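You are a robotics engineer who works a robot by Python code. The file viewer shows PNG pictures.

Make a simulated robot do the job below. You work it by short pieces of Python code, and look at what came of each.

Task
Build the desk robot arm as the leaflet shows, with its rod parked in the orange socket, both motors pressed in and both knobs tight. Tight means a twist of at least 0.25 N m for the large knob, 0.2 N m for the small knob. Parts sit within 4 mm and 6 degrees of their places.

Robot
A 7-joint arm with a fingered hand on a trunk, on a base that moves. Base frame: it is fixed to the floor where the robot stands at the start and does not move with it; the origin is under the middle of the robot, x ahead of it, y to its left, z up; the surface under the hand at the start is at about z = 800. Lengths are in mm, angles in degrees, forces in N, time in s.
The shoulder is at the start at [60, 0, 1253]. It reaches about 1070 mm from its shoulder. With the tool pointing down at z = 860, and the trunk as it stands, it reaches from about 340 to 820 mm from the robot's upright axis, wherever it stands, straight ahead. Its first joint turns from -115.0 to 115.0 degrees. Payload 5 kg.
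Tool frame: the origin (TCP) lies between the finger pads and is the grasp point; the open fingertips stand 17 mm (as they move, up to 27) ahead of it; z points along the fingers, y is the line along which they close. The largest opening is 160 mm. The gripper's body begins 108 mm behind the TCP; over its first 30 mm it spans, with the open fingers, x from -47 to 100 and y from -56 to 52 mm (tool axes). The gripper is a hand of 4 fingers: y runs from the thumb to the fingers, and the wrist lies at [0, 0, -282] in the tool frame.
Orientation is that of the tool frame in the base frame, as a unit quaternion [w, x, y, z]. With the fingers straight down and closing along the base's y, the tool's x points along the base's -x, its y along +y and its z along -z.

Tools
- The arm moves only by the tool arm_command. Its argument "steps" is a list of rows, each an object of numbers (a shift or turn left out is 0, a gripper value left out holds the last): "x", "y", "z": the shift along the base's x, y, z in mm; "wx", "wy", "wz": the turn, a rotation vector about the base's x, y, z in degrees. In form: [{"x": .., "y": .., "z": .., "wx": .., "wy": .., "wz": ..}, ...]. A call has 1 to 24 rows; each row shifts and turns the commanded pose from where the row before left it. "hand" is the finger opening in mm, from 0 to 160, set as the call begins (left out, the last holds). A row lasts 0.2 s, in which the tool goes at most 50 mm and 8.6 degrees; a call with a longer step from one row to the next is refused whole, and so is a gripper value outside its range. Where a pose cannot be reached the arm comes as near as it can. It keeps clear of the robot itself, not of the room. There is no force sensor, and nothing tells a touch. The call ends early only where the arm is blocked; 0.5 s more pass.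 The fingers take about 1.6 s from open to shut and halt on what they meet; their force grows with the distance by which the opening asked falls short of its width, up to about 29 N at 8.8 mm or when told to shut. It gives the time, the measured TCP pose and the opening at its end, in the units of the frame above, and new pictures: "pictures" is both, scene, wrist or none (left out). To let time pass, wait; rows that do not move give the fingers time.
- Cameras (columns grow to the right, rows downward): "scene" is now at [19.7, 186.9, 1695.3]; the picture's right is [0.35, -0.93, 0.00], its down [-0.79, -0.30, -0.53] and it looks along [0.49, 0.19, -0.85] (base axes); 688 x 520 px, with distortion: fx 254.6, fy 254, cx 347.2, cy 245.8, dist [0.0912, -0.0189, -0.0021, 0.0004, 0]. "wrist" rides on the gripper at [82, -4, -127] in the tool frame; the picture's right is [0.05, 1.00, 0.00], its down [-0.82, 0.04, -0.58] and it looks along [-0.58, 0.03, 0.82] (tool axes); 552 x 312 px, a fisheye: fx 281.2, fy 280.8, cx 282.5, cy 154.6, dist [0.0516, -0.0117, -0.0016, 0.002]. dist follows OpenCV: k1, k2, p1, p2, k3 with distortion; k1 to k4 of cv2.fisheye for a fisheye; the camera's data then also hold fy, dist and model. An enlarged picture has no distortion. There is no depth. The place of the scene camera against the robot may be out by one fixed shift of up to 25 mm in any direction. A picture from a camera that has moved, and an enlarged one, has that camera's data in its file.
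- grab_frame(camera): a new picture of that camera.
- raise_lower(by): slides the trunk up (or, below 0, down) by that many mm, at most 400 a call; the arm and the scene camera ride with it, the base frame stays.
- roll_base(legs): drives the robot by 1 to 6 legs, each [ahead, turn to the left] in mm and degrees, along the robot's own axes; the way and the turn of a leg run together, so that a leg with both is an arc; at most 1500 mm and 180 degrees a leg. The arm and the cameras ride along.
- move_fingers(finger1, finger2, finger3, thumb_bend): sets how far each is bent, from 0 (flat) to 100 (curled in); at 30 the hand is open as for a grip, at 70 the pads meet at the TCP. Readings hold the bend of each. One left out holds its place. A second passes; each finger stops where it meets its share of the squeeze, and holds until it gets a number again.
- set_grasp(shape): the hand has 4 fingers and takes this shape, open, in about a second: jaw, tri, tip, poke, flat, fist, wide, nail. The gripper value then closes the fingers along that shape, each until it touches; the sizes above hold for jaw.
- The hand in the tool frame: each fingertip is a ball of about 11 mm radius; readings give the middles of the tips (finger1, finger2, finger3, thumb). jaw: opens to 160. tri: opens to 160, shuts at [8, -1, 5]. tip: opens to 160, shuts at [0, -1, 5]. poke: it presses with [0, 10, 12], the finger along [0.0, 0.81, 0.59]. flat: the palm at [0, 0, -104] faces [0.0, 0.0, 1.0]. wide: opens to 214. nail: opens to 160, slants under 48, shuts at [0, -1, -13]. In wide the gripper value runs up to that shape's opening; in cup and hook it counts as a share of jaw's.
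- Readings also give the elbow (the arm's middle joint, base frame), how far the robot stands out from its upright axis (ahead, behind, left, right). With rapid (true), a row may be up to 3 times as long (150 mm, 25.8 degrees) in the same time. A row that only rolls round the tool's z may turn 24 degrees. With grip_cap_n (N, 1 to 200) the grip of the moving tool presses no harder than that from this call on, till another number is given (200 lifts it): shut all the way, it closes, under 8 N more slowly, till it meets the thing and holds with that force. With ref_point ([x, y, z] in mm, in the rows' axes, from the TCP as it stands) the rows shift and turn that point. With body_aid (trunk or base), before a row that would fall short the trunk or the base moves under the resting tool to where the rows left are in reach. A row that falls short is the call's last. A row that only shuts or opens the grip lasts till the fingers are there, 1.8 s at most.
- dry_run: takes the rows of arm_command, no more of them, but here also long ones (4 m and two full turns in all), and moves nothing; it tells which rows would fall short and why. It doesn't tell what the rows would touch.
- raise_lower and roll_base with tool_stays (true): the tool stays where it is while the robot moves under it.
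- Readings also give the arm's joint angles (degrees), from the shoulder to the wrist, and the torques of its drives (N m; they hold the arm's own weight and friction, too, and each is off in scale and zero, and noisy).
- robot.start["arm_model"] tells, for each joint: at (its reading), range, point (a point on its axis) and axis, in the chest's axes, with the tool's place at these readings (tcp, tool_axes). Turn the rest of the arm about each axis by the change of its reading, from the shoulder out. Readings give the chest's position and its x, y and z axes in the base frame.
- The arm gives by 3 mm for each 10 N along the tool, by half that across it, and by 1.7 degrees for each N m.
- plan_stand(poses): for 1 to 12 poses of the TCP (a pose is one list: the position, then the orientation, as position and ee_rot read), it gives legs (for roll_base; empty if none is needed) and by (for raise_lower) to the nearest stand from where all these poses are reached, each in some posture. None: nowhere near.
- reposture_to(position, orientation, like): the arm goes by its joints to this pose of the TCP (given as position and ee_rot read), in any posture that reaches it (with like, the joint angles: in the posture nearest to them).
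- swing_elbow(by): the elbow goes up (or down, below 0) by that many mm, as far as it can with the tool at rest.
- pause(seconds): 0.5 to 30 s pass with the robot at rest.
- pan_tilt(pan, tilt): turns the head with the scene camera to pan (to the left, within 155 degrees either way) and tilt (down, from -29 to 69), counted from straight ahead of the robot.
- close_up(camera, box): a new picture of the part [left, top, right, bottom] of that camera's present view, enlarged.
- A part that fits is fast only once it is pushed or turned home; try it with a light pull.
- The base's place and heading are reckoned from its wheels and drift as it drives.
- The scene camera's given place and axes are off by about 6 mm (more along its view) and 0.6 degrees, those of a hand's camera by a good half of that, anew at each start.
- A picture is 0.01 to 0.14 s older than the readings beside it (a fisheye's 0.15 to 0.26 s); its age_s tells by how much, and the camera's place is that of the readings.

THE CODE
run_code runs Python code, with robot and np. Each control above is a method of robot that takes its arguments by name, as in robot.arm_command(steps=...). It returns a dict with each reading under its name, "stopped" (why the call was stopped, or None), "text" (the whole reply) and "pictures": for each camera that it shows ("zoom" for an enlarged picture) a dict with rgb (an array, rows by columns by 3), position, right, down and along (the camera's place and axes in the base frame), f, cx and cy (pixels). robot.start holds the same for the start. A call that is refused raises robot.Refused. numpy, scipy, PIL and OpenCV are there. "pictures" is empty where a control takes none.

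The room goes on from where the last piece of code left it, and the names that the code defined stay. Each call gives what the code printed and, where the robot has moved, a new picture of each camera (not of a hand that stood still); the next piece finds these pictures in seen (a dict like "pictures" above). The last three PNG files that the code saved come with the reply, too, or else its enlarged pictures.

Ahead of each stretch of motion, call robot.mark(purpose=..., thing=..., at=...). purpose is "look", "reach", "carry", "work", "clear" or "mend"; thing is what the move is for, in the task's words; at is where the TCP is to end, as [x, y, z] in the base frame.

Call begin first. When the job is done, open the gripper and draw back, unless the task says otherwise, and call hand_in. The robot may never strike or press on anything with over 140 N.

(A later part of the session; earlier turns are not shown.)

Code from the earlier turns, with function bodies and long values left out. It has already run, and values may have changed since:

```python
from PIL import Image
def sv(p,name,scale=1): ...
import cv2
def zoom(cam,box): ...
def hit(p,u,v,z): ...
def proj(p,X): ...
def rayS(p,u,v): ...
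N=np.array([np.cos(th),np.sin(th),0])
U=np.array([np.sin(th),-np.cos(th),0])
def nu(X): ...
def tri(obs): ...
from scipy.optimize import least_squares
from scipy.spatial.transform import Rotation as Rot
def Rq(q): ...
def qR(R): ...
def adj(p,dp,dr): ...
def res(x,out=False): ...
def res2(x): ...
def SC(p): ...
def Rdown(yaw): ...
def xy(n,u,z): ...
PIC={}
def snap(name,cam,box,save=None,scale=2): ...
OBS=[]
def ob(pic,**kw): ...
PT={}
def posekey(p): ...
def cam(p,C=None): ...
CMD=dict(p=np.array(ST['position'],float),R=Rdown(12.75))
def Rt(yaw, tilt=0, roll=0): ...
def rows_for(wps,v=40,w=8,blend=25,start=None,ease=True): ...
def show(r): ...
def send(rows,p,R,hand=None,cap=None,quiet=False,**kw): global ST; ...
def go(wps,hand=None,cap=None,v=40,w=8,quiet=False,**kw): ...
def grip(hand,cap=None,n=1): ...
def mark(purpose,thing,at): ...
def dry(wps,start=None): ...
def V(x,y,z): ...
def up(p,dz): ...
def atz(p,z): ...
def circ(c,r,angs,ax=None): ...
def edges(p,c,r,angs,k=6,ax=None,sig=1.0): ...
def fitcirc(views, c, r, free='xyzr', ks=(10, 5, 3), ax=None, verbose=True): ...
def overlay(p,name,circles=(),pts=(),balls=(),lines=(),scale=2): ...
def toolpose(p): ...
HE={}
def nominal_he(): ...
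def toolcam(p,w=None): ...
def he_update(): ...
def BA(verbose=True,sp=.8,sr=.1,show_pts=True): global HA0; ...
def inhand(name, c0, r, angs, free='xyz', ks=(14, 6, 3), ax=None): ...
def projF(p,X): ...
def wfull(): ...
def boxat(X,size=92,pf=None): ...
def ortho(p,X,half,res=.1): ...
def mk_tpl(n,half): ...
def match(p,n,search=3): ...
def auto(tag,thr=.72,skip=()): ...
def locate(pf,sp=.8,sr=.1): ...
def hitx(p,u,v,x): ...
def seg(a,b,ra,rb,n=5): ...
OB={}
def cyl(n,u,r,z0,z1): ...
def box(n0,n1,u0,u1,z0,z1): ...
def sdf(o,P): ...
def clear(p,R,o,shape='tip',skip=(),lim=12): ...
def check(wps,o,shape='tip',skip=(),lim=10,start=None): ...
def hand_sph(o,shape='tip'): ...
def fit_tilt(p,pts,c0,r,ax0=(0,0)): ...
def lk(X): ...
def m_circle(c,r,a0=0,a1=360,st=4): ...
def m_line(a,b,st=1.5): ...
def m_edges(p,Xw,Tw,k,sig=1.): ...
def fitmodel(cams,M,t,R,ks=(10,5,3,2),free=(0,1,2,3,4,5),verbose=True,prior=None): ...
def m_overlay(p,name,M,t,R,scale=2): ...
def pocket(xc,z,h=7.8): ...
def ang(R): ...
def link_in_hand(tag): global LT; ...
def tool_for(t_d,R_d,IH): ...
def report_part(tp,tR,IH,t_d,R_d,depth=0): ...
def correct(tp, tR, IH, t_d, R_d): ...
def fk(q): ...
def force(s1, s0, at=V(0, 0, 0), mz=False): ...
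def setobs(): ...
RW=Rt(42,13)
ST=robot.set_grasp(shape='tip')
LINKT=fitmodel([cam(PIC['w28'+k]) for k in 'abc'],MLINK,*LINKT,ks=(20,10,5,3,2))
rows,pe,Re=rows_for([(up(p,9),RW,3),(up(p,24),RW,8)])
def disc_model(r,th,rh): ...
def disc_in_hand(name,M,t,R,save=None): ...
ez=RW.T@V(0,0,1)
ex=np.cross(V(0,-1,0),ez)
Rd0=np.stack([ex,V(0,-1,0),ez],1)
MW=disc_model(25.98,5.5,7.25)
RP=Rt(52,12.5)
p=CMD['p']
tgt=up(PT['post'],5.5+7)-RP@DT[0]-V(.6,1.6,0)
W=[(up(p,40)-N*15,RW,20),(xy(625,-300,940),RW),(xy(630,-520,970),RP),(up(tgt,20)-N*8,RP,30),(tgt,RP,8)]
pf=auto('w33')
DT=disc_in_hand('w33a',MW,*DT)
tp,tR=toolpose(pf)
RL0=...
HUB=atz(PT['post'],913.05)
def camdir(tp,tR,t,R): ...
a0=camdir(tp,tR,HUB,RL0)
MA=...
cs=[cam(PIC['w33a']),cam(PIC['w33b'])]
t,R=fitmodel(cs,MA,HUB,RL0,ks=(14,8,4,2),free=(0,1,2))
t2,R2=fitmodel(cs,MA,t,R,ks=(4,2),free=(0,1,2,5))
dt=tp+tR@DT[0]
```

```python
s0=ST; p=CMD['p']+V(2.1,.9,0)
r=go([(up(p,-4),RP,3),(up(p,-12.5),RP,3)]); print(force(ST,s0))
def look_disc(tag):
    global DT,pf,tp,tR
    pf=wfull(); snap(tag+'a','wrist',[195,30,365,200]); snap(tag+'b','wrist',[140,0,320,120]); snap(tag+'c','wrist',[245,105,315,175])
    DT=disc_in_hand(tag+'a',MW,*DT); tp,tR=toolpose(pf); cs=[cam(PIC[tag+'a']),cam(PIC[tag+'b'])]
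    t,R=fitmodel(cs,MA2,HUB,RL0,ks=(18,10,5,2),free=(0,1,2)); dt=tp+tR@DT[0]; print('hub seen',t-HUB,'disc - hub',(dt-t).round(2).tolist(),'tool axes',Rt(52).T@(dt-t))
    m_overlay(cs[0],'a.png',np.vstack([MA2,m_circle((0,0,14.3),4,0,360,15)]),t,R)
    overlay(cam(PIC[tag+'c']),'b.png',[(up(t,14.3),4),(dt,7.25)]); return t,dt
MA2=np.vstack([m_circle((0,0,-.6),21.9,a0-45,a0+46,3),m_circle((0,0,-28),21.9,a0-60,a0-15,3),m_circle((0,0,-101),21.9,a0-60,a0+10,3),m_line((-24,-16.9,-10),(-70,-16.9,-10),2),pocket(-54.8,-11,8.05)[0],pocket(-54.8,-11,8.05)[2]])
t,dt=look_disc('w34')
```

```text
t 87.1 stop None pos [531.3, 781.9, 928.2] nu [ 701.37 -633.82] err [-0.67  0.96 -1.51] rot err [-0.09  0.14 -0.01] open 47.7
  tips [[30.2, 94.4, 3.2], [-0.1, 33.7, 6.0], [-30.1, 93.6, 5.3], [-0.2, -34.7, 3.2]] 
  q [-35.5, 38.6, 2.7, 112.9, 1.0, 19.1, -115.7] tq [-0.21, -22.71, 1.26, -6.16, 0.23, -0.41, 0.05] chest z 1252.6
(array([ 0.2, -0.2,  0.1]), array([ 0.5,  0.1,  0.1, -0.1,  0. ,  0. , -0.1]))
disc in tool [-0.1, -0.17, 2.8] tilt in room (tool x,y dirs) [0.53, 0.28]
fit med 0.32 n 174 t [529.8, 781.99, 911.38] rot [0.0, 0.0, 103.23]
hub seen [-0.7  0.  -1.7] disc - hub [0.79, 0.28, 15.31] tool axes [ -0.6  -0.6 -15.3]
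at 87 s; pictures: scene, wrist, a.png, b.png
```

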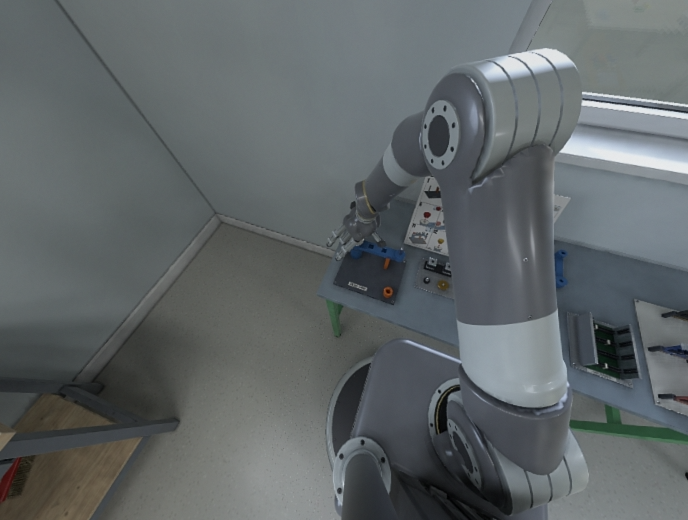

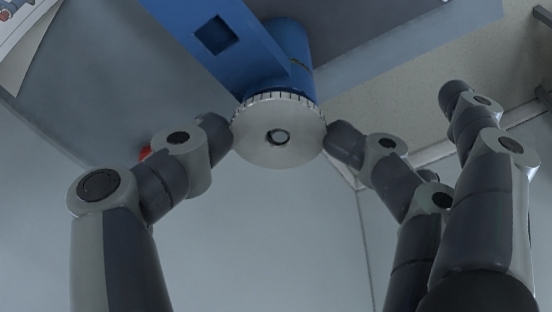

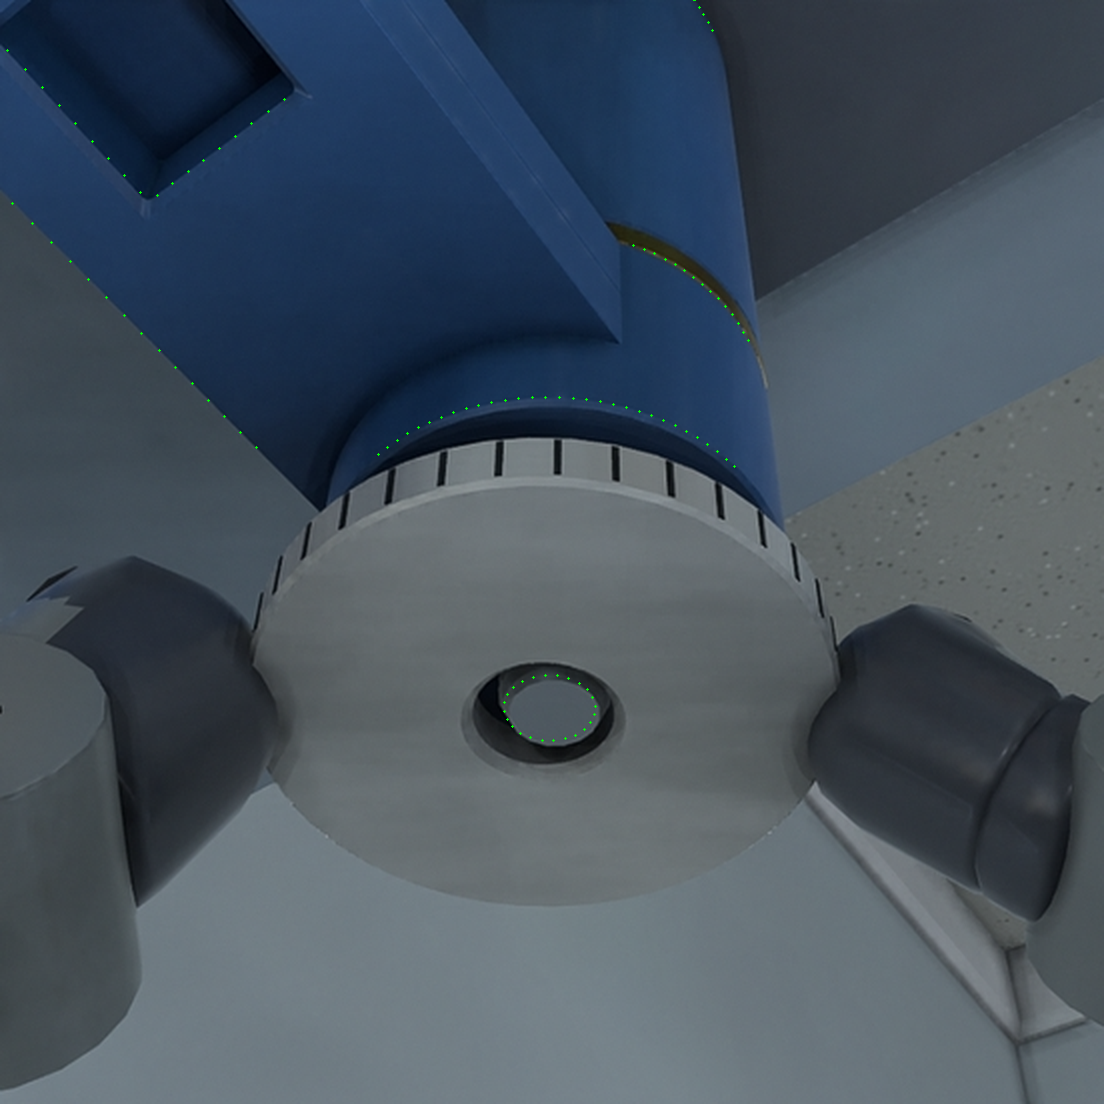

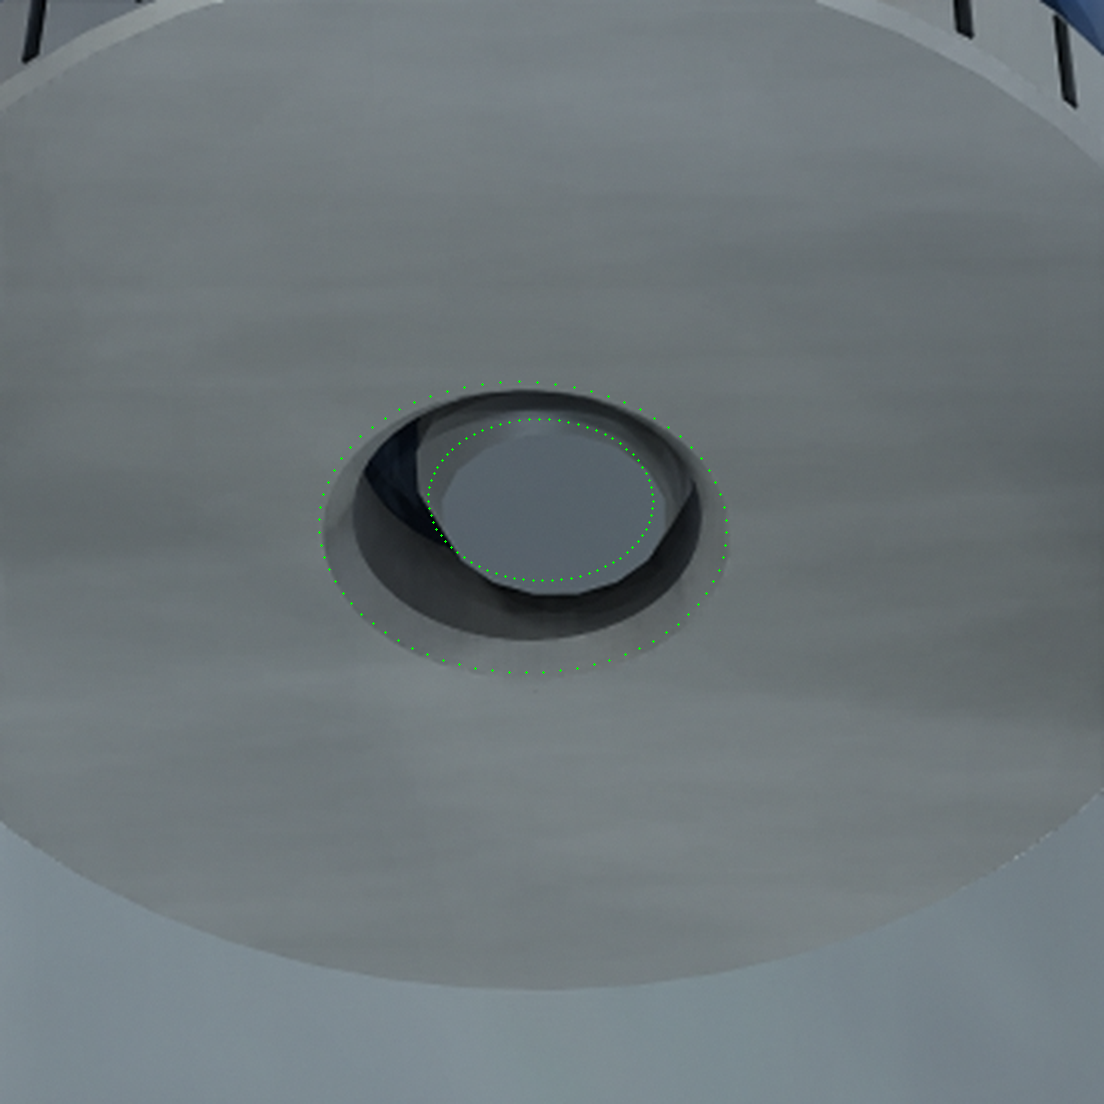

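```python
p=CMD['p']+Rt(52)@V(.2,.85,0)
r=go([(up(p,-1),RP,1.5),(up(p,-7),RP,2)]); print(force(ST,s0))
t,dt=look_disc('w35')
```

```text
t 88.1 stop None pos [529.9, 781.5, 923.3] nu [ 699.91 -633.77] err [-1.21  0.39  0.59] rot err [-0.25  0.17 -0.01] open 47.7
  tips [[30.2, 94.4, 3.2], [-0.1, 33.7, 6.0], [-30.1, 93.6, 5.3], [-0.2, -34.7, 3.2]] 
  q [-35.5, 39.4, 2.8, 112.8, 1.1, 18.4, -115.4] tq [0.05, -23.35, 1.31, -6.58, 0.22, -0.65, 0.04] chest z 1252.6
(array([-0.3, -0.7, -0.3]), array([ 0.3,  0.2, -0. , -0.2,  0. ,  0.1, -0.1]))
disc in tool [0.23, -0.09, 2.17] tilt in room (tool x,y dirs) [-2.65, 0.31]
fit med 0.27 n 167 t [531.37, 781.86, 911.26] rot [0.0, 0.0, 103.23]
hub seen [ 0.8 -0.1 -1.8] disc - hub [-0.68, -0.33, 10.05] tool axes [  0.6   0.5 -10.1]
at 88 s; pictures: scene, wrist, a.png, b.png
```

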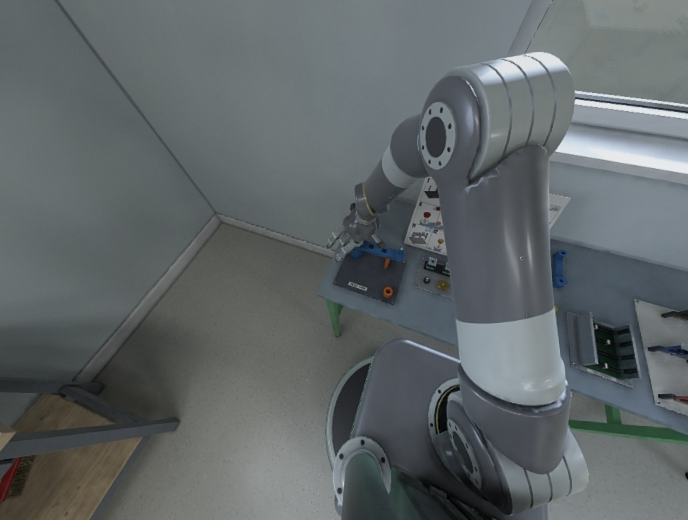

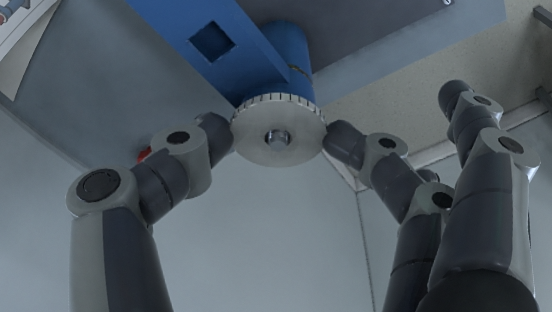

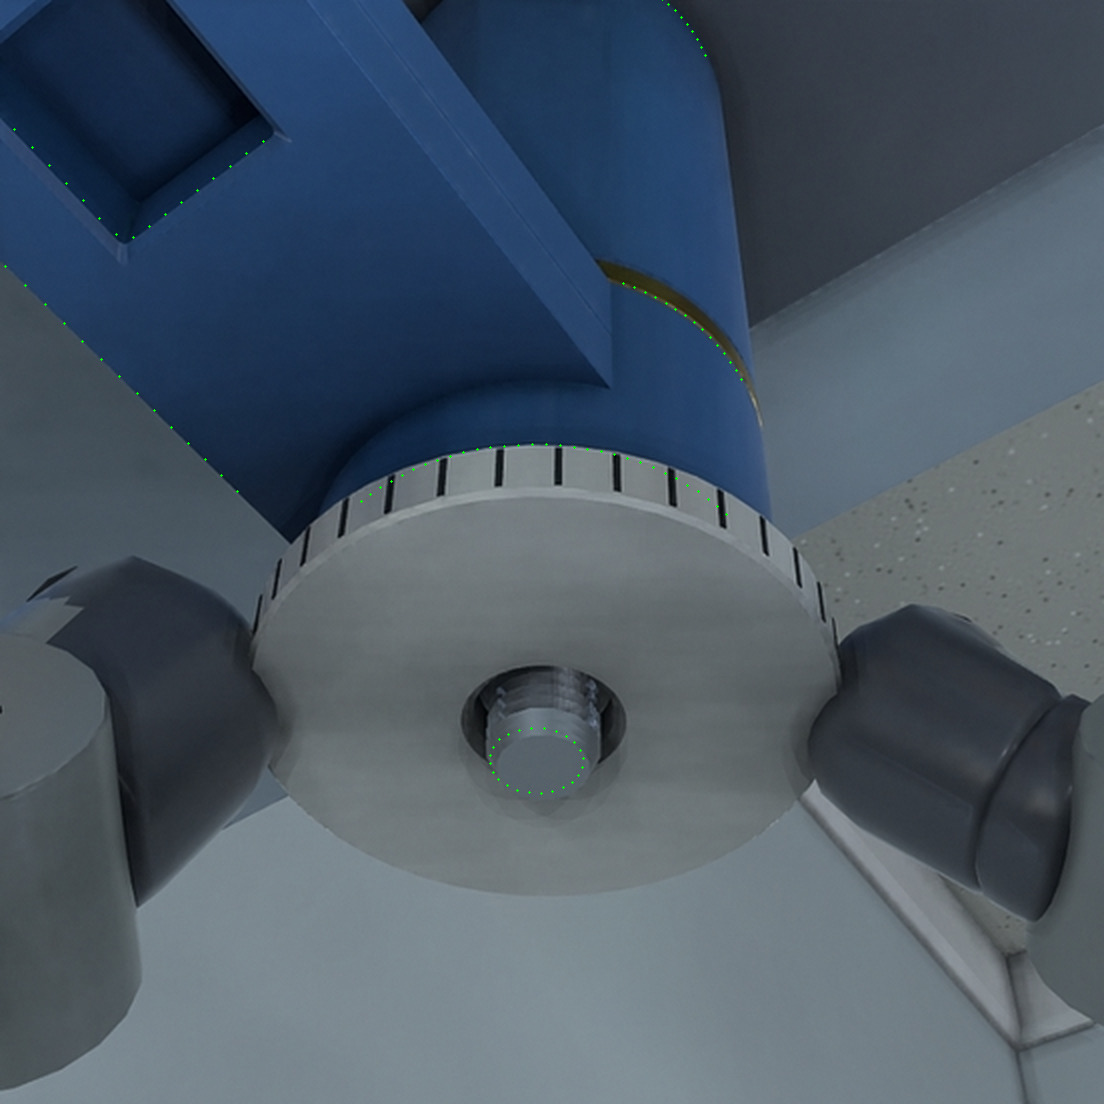

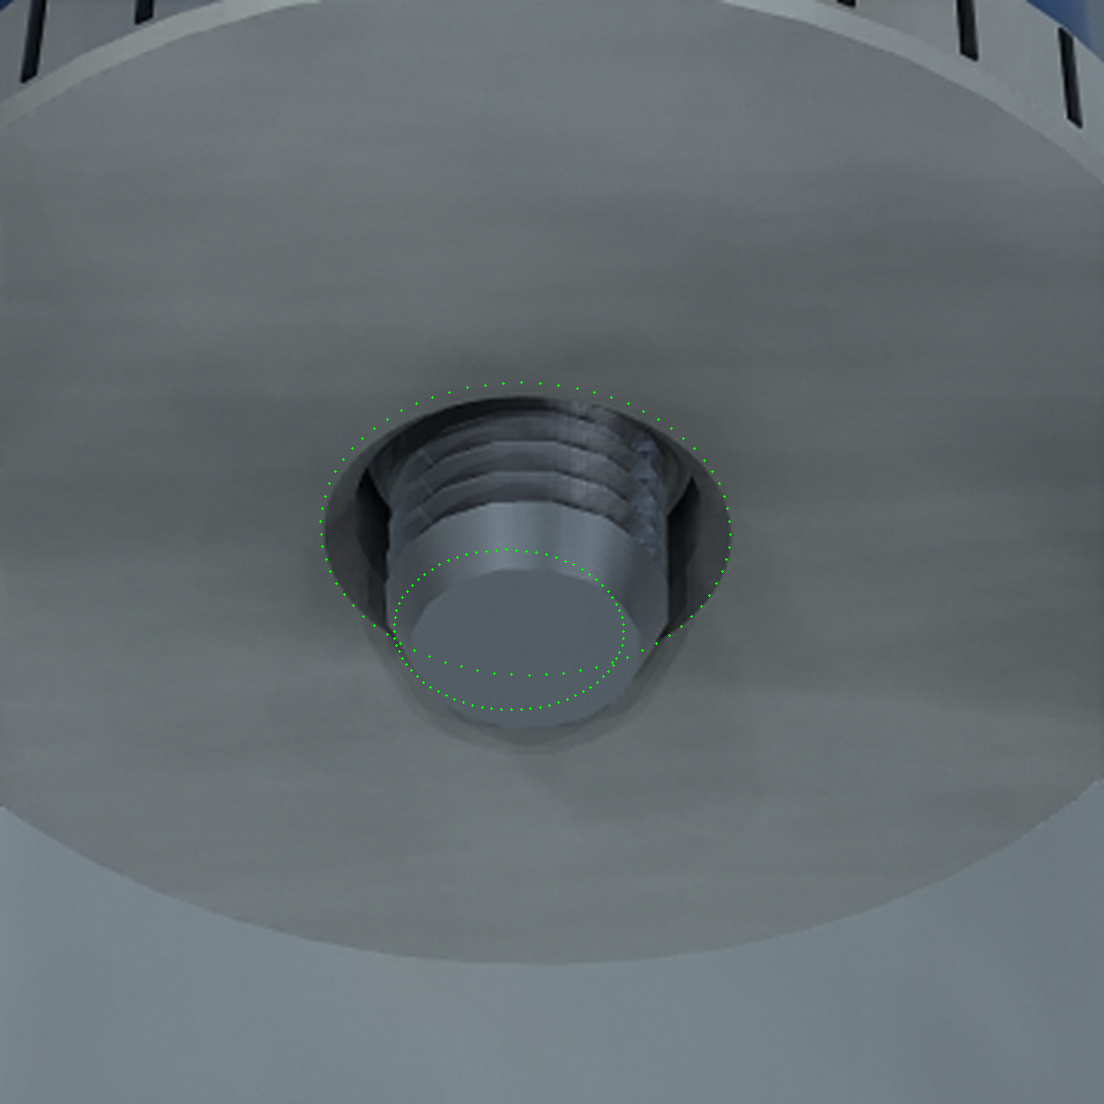

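```python
p=CMD['p']+Rt(52)@V(.6,0,0)
r=go([(up(p,-.5),RP,1.5),(up(p,-3.5),RP,1.5)]); print(force(ST,s0))
MA2=np.vstack([m_circle((0,0,-28),21.9,a0-60,a0-15,3),m_circle((0,0,-101),21.9,a0-60,a0+10,3),m_line((-28,-16.9,-10),(-70,-16.9,-10),2),pocket(-54.8,-11,8.05)[0],pocket(-54.8,-11,8.05)[2]])
t,dt=look_disc('w36')
```

```text
t 89.0 stop None pos [530.8, 782.0, 922.1] nu [ 700.91 -634.04] err [-0.06  1.43  2.89] rot err [-0.03  0.04 -0.01] open 47.7
  tips [[30.2, 94.4, 3.2], [-0.1, 33.7, 6.0], [-30.1, 93.6, 5.3], [-0.2, -34.7, 3.2]] 
  q [-35.3, 39.6, 2.9, 112.9, 1.1, 17.9, -115.4] tq [1.18, -20.87, 0.74, -5.44, 0.03, -0.43, -0.05] chest z 1252.7
(array([-1.1,  0.1,  3.9]), array([-0.3,  0.1, -0.2, -0.1,  0.1,  0. ,  0. ]))
disc in tool [0.16, -0.16, 1.57] tilt in room (tool x,y dirs) [0.39, 0.17]
fit med 0.20 n 128 t [531.0, 782.75, 913.08] rot [0.0, 0.0, 103.23]
hub seen [0.5 0.8 0. ] disc - hub [-0.79, -0.42, 7.24] tool axes [ 0.7  0.5 -7.2]
at 89 s; pictures: scene, wrist, a.png, b.png
```

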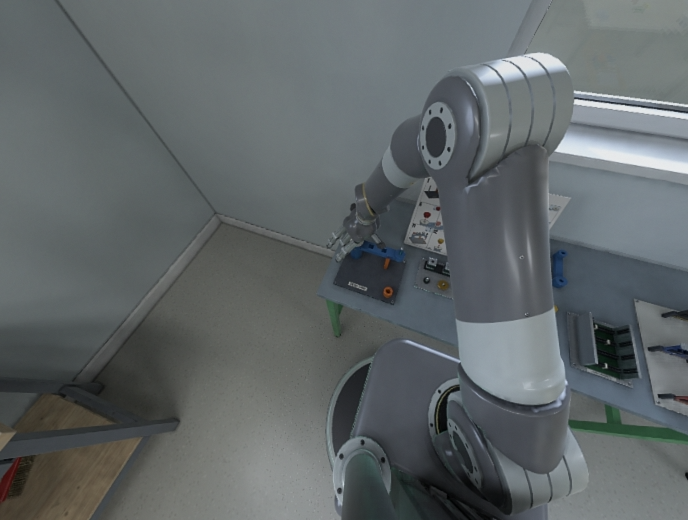

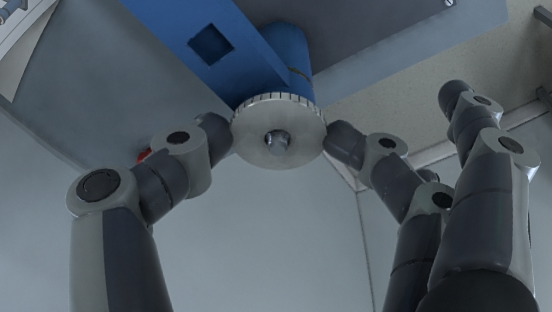

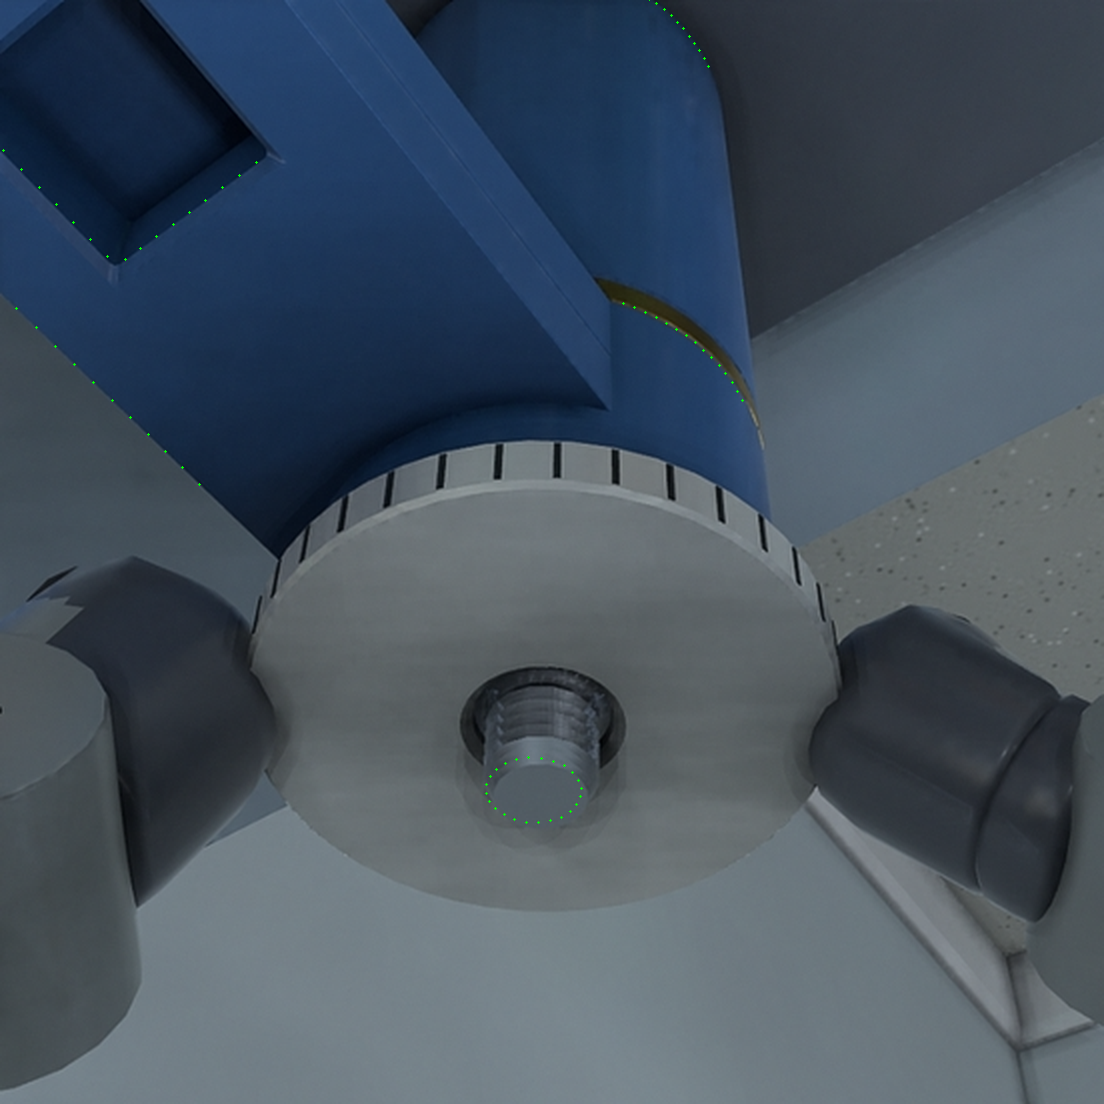

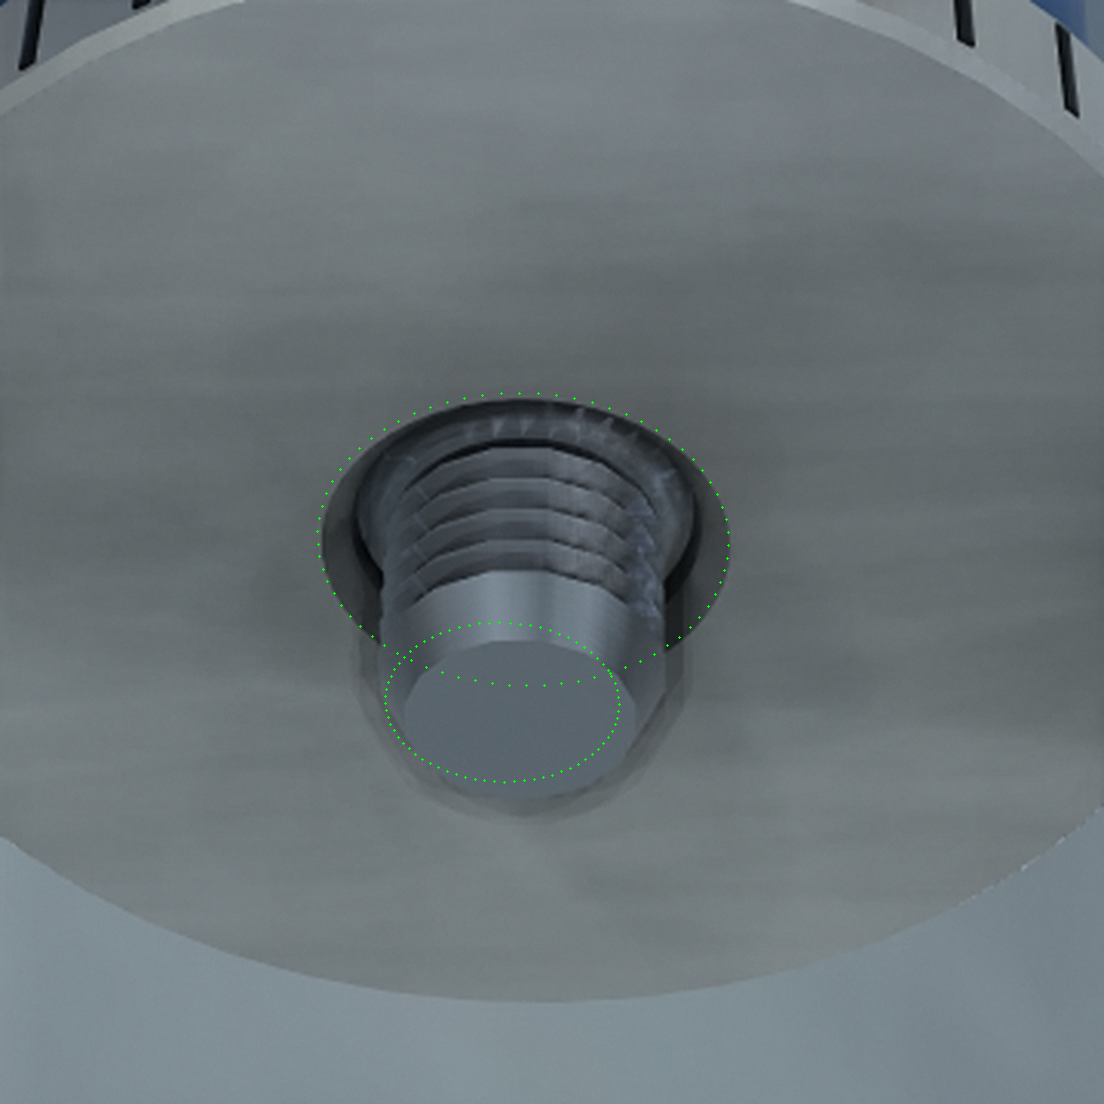

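```python
def knob_outline(R0,a,z,a0,a1,st=2,sh=0.):
    th=np.radians(np.arange(a0,a1,st)); f=lambda th:(R0+a*np.cos(8*th)+sh*np.cos(16*th))[:,None]*np.stack([np.cos(th),np.sin(th),0*th],1)+V(0,0,z)
    P=f(th); T=f(th+1e-3)-P; T/=np.linalg.norm(T,axis=1)[:,None]; return np.hstack([P,T])
for k in('w2b','w3a','w4a'):
    o=ortho(cam(PIC[k]),PT['red'],21,.05) 
    if o is None:
        s=np.arange(-24,24,.06); G=PT['red']+s[None,:,None]*U-s[:,None,None]*N; uv=proj(cam(PIC[k]),G); o=cv2.remap(PIC[k]['rgb'],uv[...,0].astype(np.float32),uv[...,1].astype(np.float32),cv2.INTER_CUBIC)
    if k=='w2b':
        s=np.arange(-25,25,.05); G=PT['red']+s[None,:,None]*U-s[:,None,None]*N; uv=proj(cam(PIC[k]),G); o=cv2.remap(PIC[k]['rgb'],uv[...,0].astype(np.float32),uv[...,1].astype(np.float32),cv2.INTER_CUBIC); Image.fromarray(o).save('a.png')
# tips of lobes seen in w3a and w2b
l3=[(1076,992),(1038,1068),(918,1097),(812,1062),(783,980),(822,920),(930,895),(1042,917)]; l2=[(895,938),(850,1021),(735,1057),(627,1028),(594,950),(635,873),(753,838),(858,862)]
Ps=np.array([tri([(cam(PIC['w3a']),a[0]/2,a[1]/2),(cam(PIC['w2b']),b[0]/2,b[1]/2)])[0] for a,b in zip(l3,l2)]); print(Ps,Ps.mean(0))
Ps=np.array([hit(cam(PIC['w2b']),b[0]/2,b[1]/2,PT['red'][2]-.5) for b in l2]); cc=Ps.mean(0); print(cc,PT['red'])
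print(np.linalg.norm(Ps-cc,axis=1),(np.degrees(np.arctan2((Ps-cc)@-U,(Ps-cc)@N)))%45)
p=cam(PIC['w3a']); overlay(p,'b.png',[(PT['red'],19),(up(PT['red'],-13),19),(atz(PT['red'],802),13)])
```

```text
[[715.8 870.5 832.3]
 [727.7 869.5 835.5]
 [741.7 859.8 831. ]
 [748.1 848.3 822.3]
 [749.2 846.2 806.4]
 [725.3 841.2 818.4]
 [708.6 848.4 828.2]
 [708.1 862.9 828.6]] [728.1 855.8 825.3]
[728.7 856.8 824.3] [728.7 856.4 824.8]
[19.6 20.4 19.7 19.9 19.4 19.9 18.6 19.6] [7.3 7.8 6.  3.7 4.  7.9 5.3 5.9]
at 89 s; pictures: a.png, b.png
```

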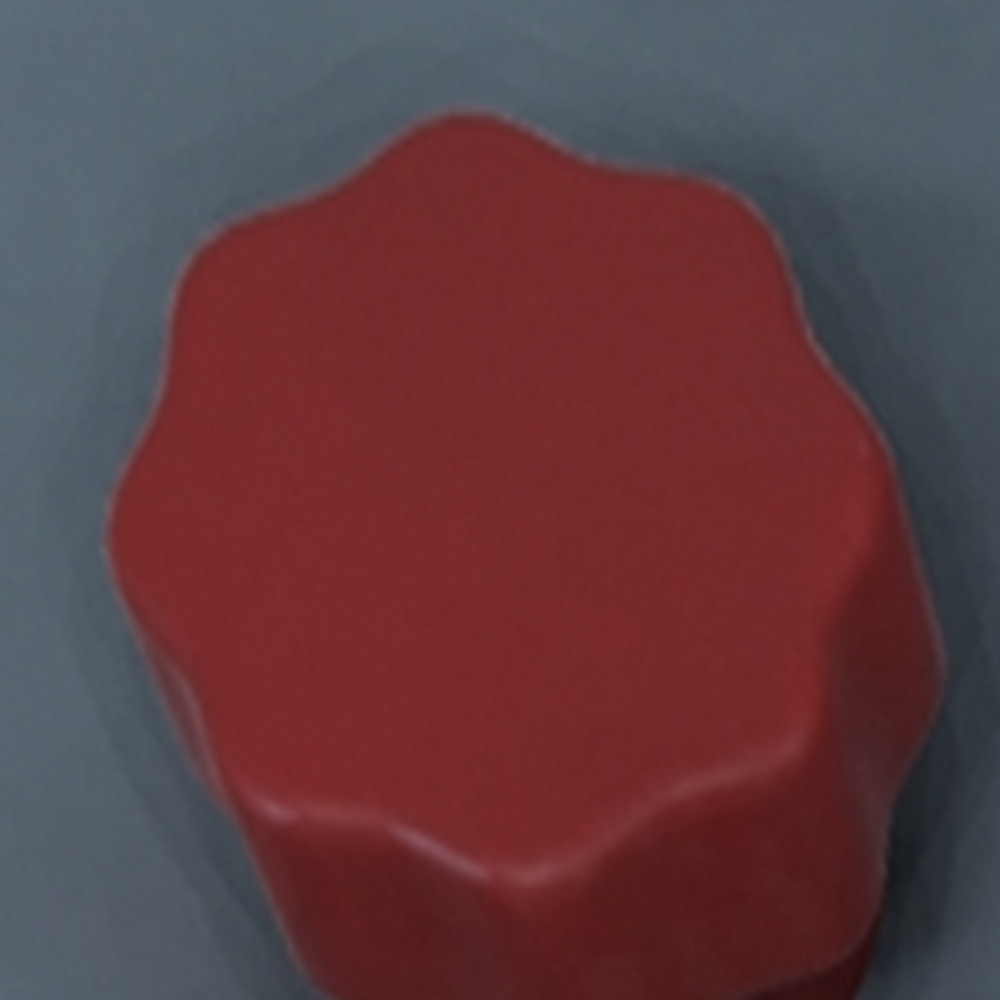

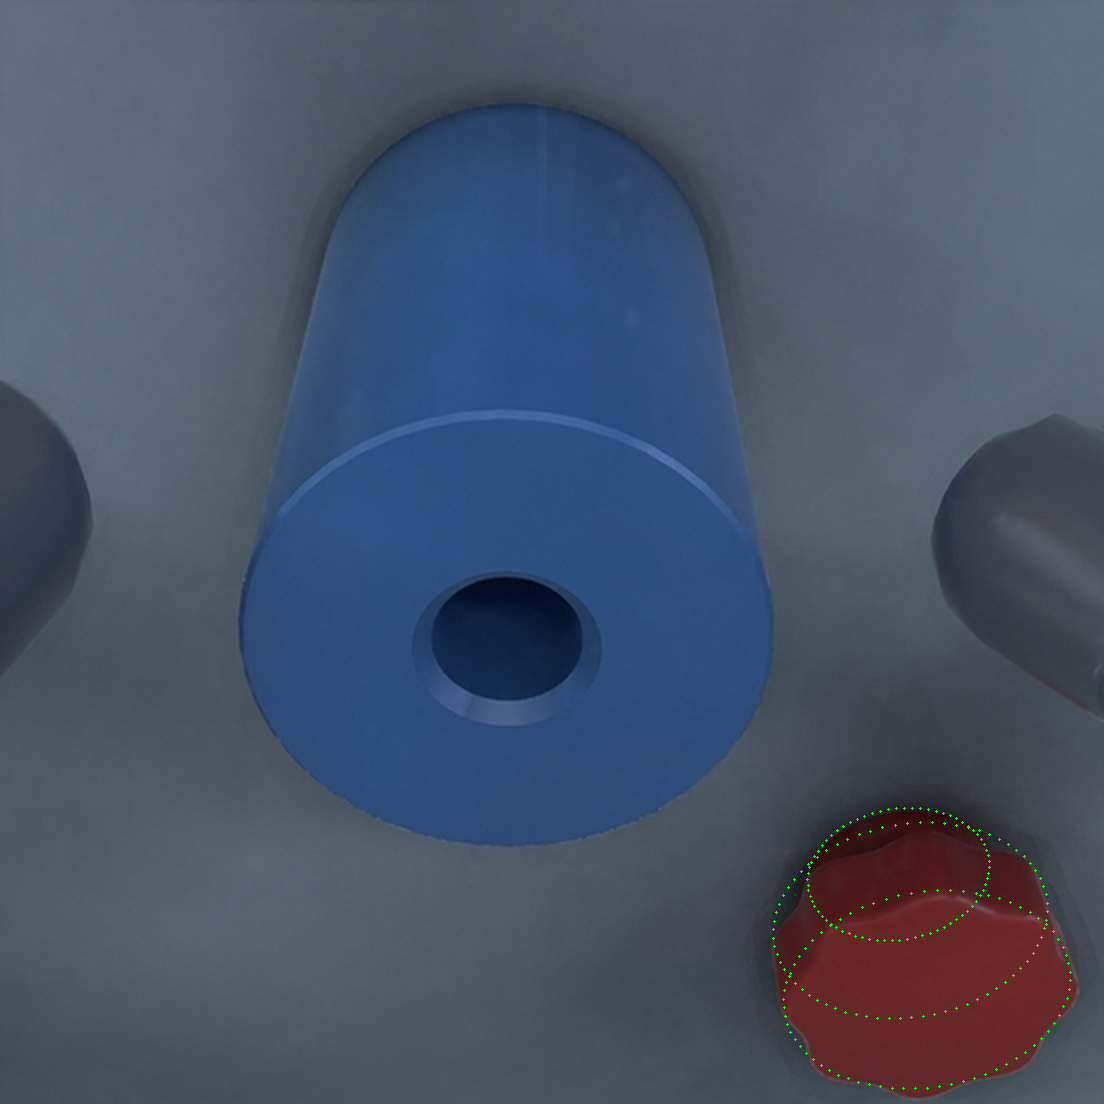

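```python
OB['disc1']=cyl(*nu(PT['post'])[:2],26,913,919); OB['red']=cyl(*nu(PT['red'])[:2],20,802,825)
p=CMD['p']; RK=Rt(73.5); gK=atz(PT['red'],823.5)-V(.6,1.6,0)
W=[(up(p,15),RP,12),(up(p,48)+N*15,Rt(56,9),25),(xy(830,-650,960),Rt(70,2)),(up(gK,70),RK),(up(gK,32),RK,18)]
dry(W+[(gK,RK)]); check(W,64)
mark('clear','large white disc',up(p,48))
r=grip(64)
mark('reach','large red knob',gK)
r=go(W,hand=62)
pf=wfull(); tp,tR=toolpose(pf); print(tp-CMD['p']); snap('w37a','wrist',boxat(up(PT['red'],-8),100,pf),'a.png'); snap('s37a','scene',[318,190,433,276],'b.png')
```

```text
every row is in reach
fingertips at the last pose, as now bent (base frame): [[632.0, 831.0, 819.0], [694.0, 858.0, 817.0], [636.0, 891.0, 818.0], [763.0, 854.0, 819.0]]
clearance {('thumb', 'disc1'): (7.0, [701.0, -633.0, 925.0]), ('f2', 'column'): (9.8, [701.0, -633.0, 925.0]), ('f2', 'disc1'): (5.1, [701.0, -633.0, 925.0])}
t 90.4 stop None pos [532.1, 781.9, 919.0] nu [ 702.15 -633.63] err [ 1.24  1.33 -0.21] rot err [-0.09  0.14 -0.01] open 63.5
  tips [[30.6, 122.5, -13.8], [0.2, 42.0, 6.3], [-30.7, 124.7, -15.1], [0.4, -44.1, 4.2]] 
  q [-35.2, 39.8, 2.9, 112.8, 1.1, 17.9, -115.5] tq [-0.23, -22.74, 1.07, -6.3, 0.11, -0.31, 0.03] chest z 1252.6
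t 93.0 stop None pos [728.1, 857.5, 855.8] nu [ 910.47 -660.66] err [0.01 2.67 0.3 ] rot err [-0.16  0.17  0.05] open 63.1
  tips [[29.8, 124.7, -15.2], [0.2, 42.0, 6.3], [-30.0, 124.0, -14.0], [0.4, -44.1, 4.2]] 
  q [-30.2, 76.3, 2.2, 44.6, -21.9, 69.8, -151.6] tq [0.33, -33.31, 1.2, -8.89, 0.2, 0.01, 0.05] chest z 1252.7
[-0.6  3.1  0.4]
at 93 s; pictures: scene, wrist, a.png, b.png
```

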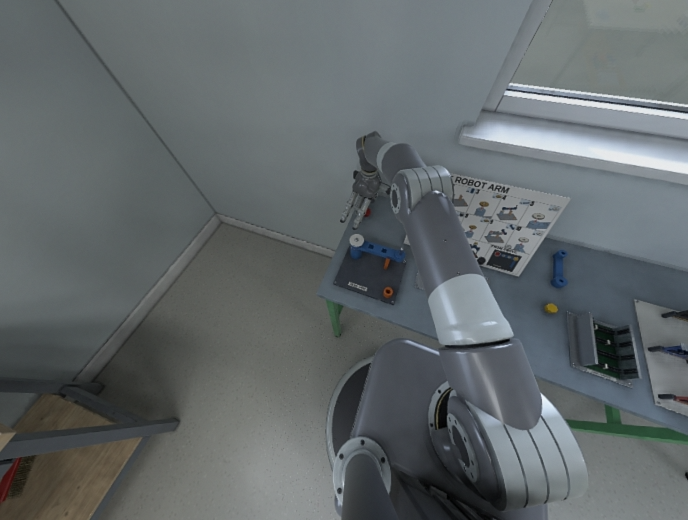

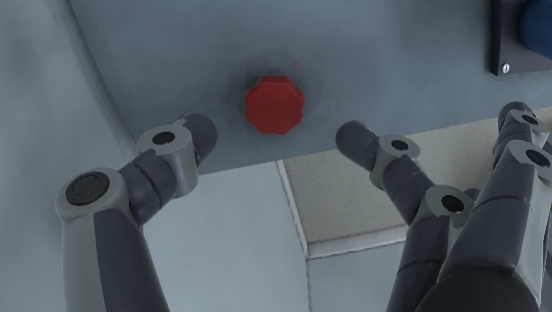

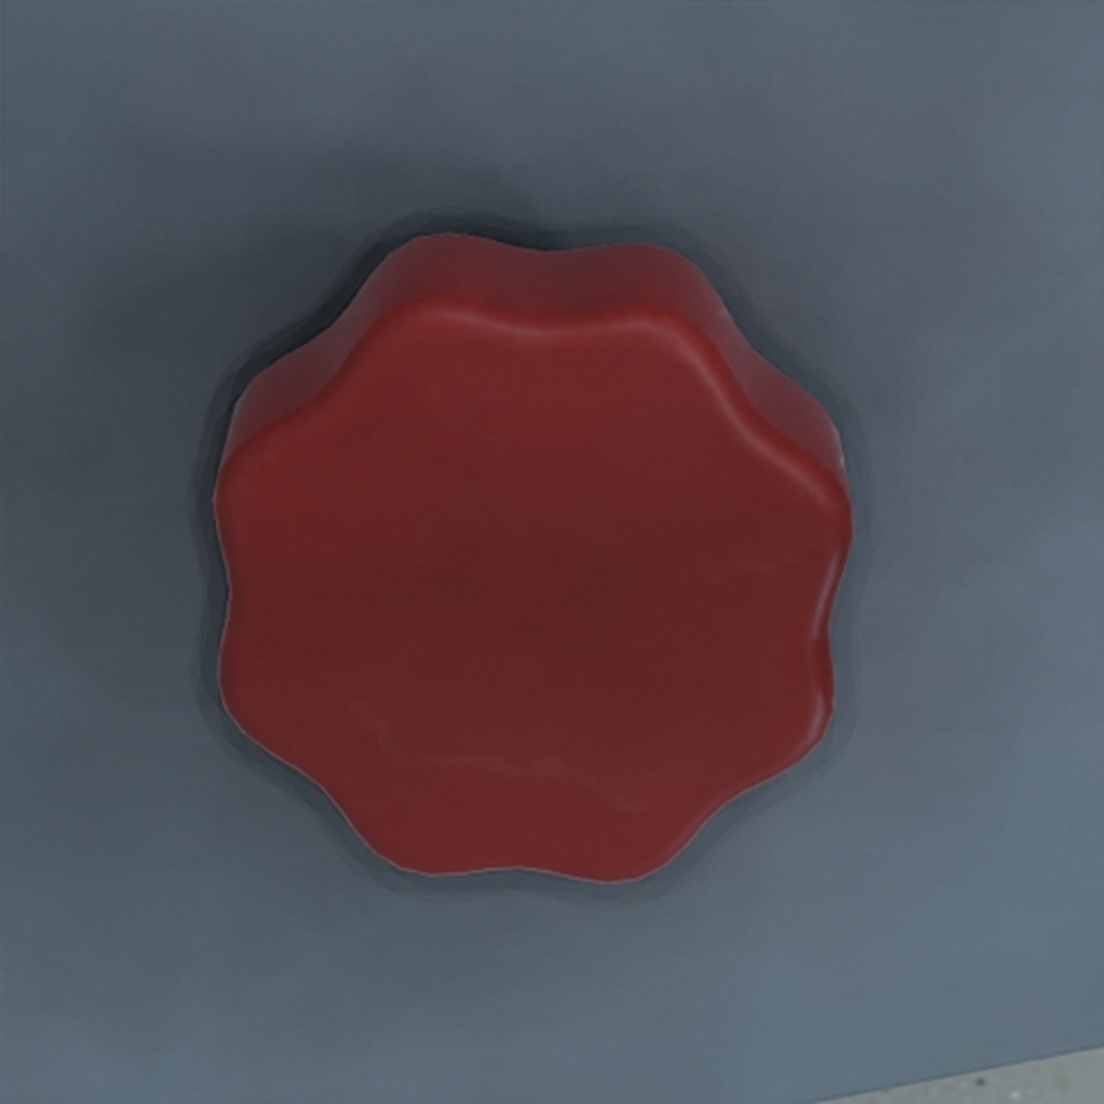

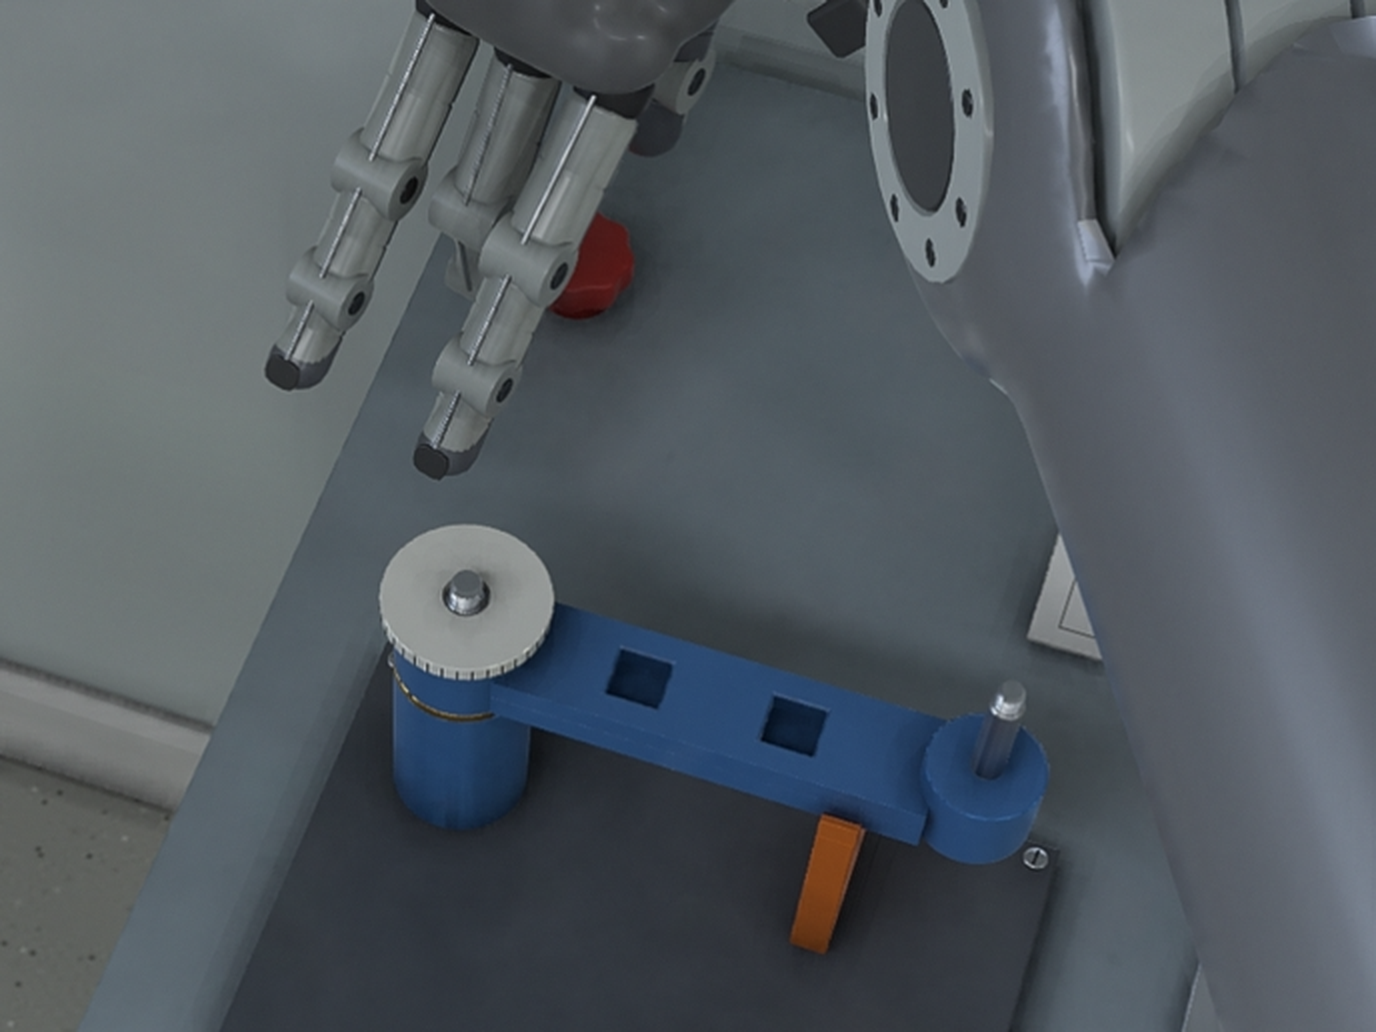

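```python
def knob_pts(R0,a,z,th):
    f=lambda th:(R0-a*np.cos(8*th))[:,None]*np.stack([np.cos(th),np.sin(th),0*th],1)+V(0,0,z)
    P=f(th); T=f(th+1e-3)-P; T/=np.linalg.norm(T,axis=1)[:,None]; return np.hstack([P,T])
def knob_model(par,a_cam=0,far=75,near=55):
    R0,a,h=par; return np.vstack([knob_pts(R0-.15,a,-.6,np.radians(a_cam+180+np.arange(-far,far+1,2.))),knob_pts(R0,a,-h,np.radians(a_cam+np.arange(-near,near+1,2.)))])
def fit_knob(cams,t,yaw,par,nears):
    x=np.r_[t,yaw,par]
    for k in(14,8,4,3,2):
        Rz=lambda y:Rot.from_euler('z',y,degrees=True).as_matrix(); E=[]
        for p,nr in zip(cams,nears):
            d=Rz(x[3]).T@(p['position']-x[:3]); ac=np.degrees(np.arctan2(d[1],d[0])); M=knob_model(x[4:],ac,75,nr); E.append((p,ac,nr)+m_edges(p,x[:3]+M[:,:3]@Rz(x[3]).T,M[:,3:]@Rz(x[3]).T,k))
        def f(y): return np.concatenate([((proj(p,y[:3]+knob_model(y[4:],ac,75,nr)[i,:3]@Rz(y[3]).T)-e)*n_).sum(1) for p,ac,nr,i,e,n_ in E])
        s=least_squares(f,x,loss='cauchy',f_scale=.7); x=s.x
    print(x.round(2).tolist(),np.median(abs(s.fun))); return x
q=snap('w37b','wrist',[465,10,552,95]); uv,sc=match(cam(q),'pBL'); print(sc)
if sc>.7: OBS.append(('w37b','pBL',*uv)); tp,tR=locate(pf)
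xk=fit_knob([cam(PIC[k]) for k in('w37a','w2b','w3a','w5a')],PT['red'],13.7+73.5+180,(18.8,1.1,11.5),(55,0,0,0))
KP=xk[4:]; MK=knob_model(KP); Rk=Rot.from_euler('z',xk[3],degrees=True).as_matrix()
t,R=fitmodel([cam(PIC['w37a'])],MK,xk[:3],Rk,free=(0,1,5)); print(tR.T@(t-tp),ang(R)-180)
m_overlay(cam(PIC['w37a']),'a.png',MK,t,R)
```

```text
0.3095950782299042
[730.1, 857.0, 824.53, 266.72, 18.48, 0.9, 14.79] 0.32761412788505173
fit med 0.25 n 117 t [730.1, 857.0, 824.53] rot [-0.0, -0.0, -93.26]
[ 0.6 -2.7 31.4] -286.96482151506723
at 93 s; pictures: a.png
```

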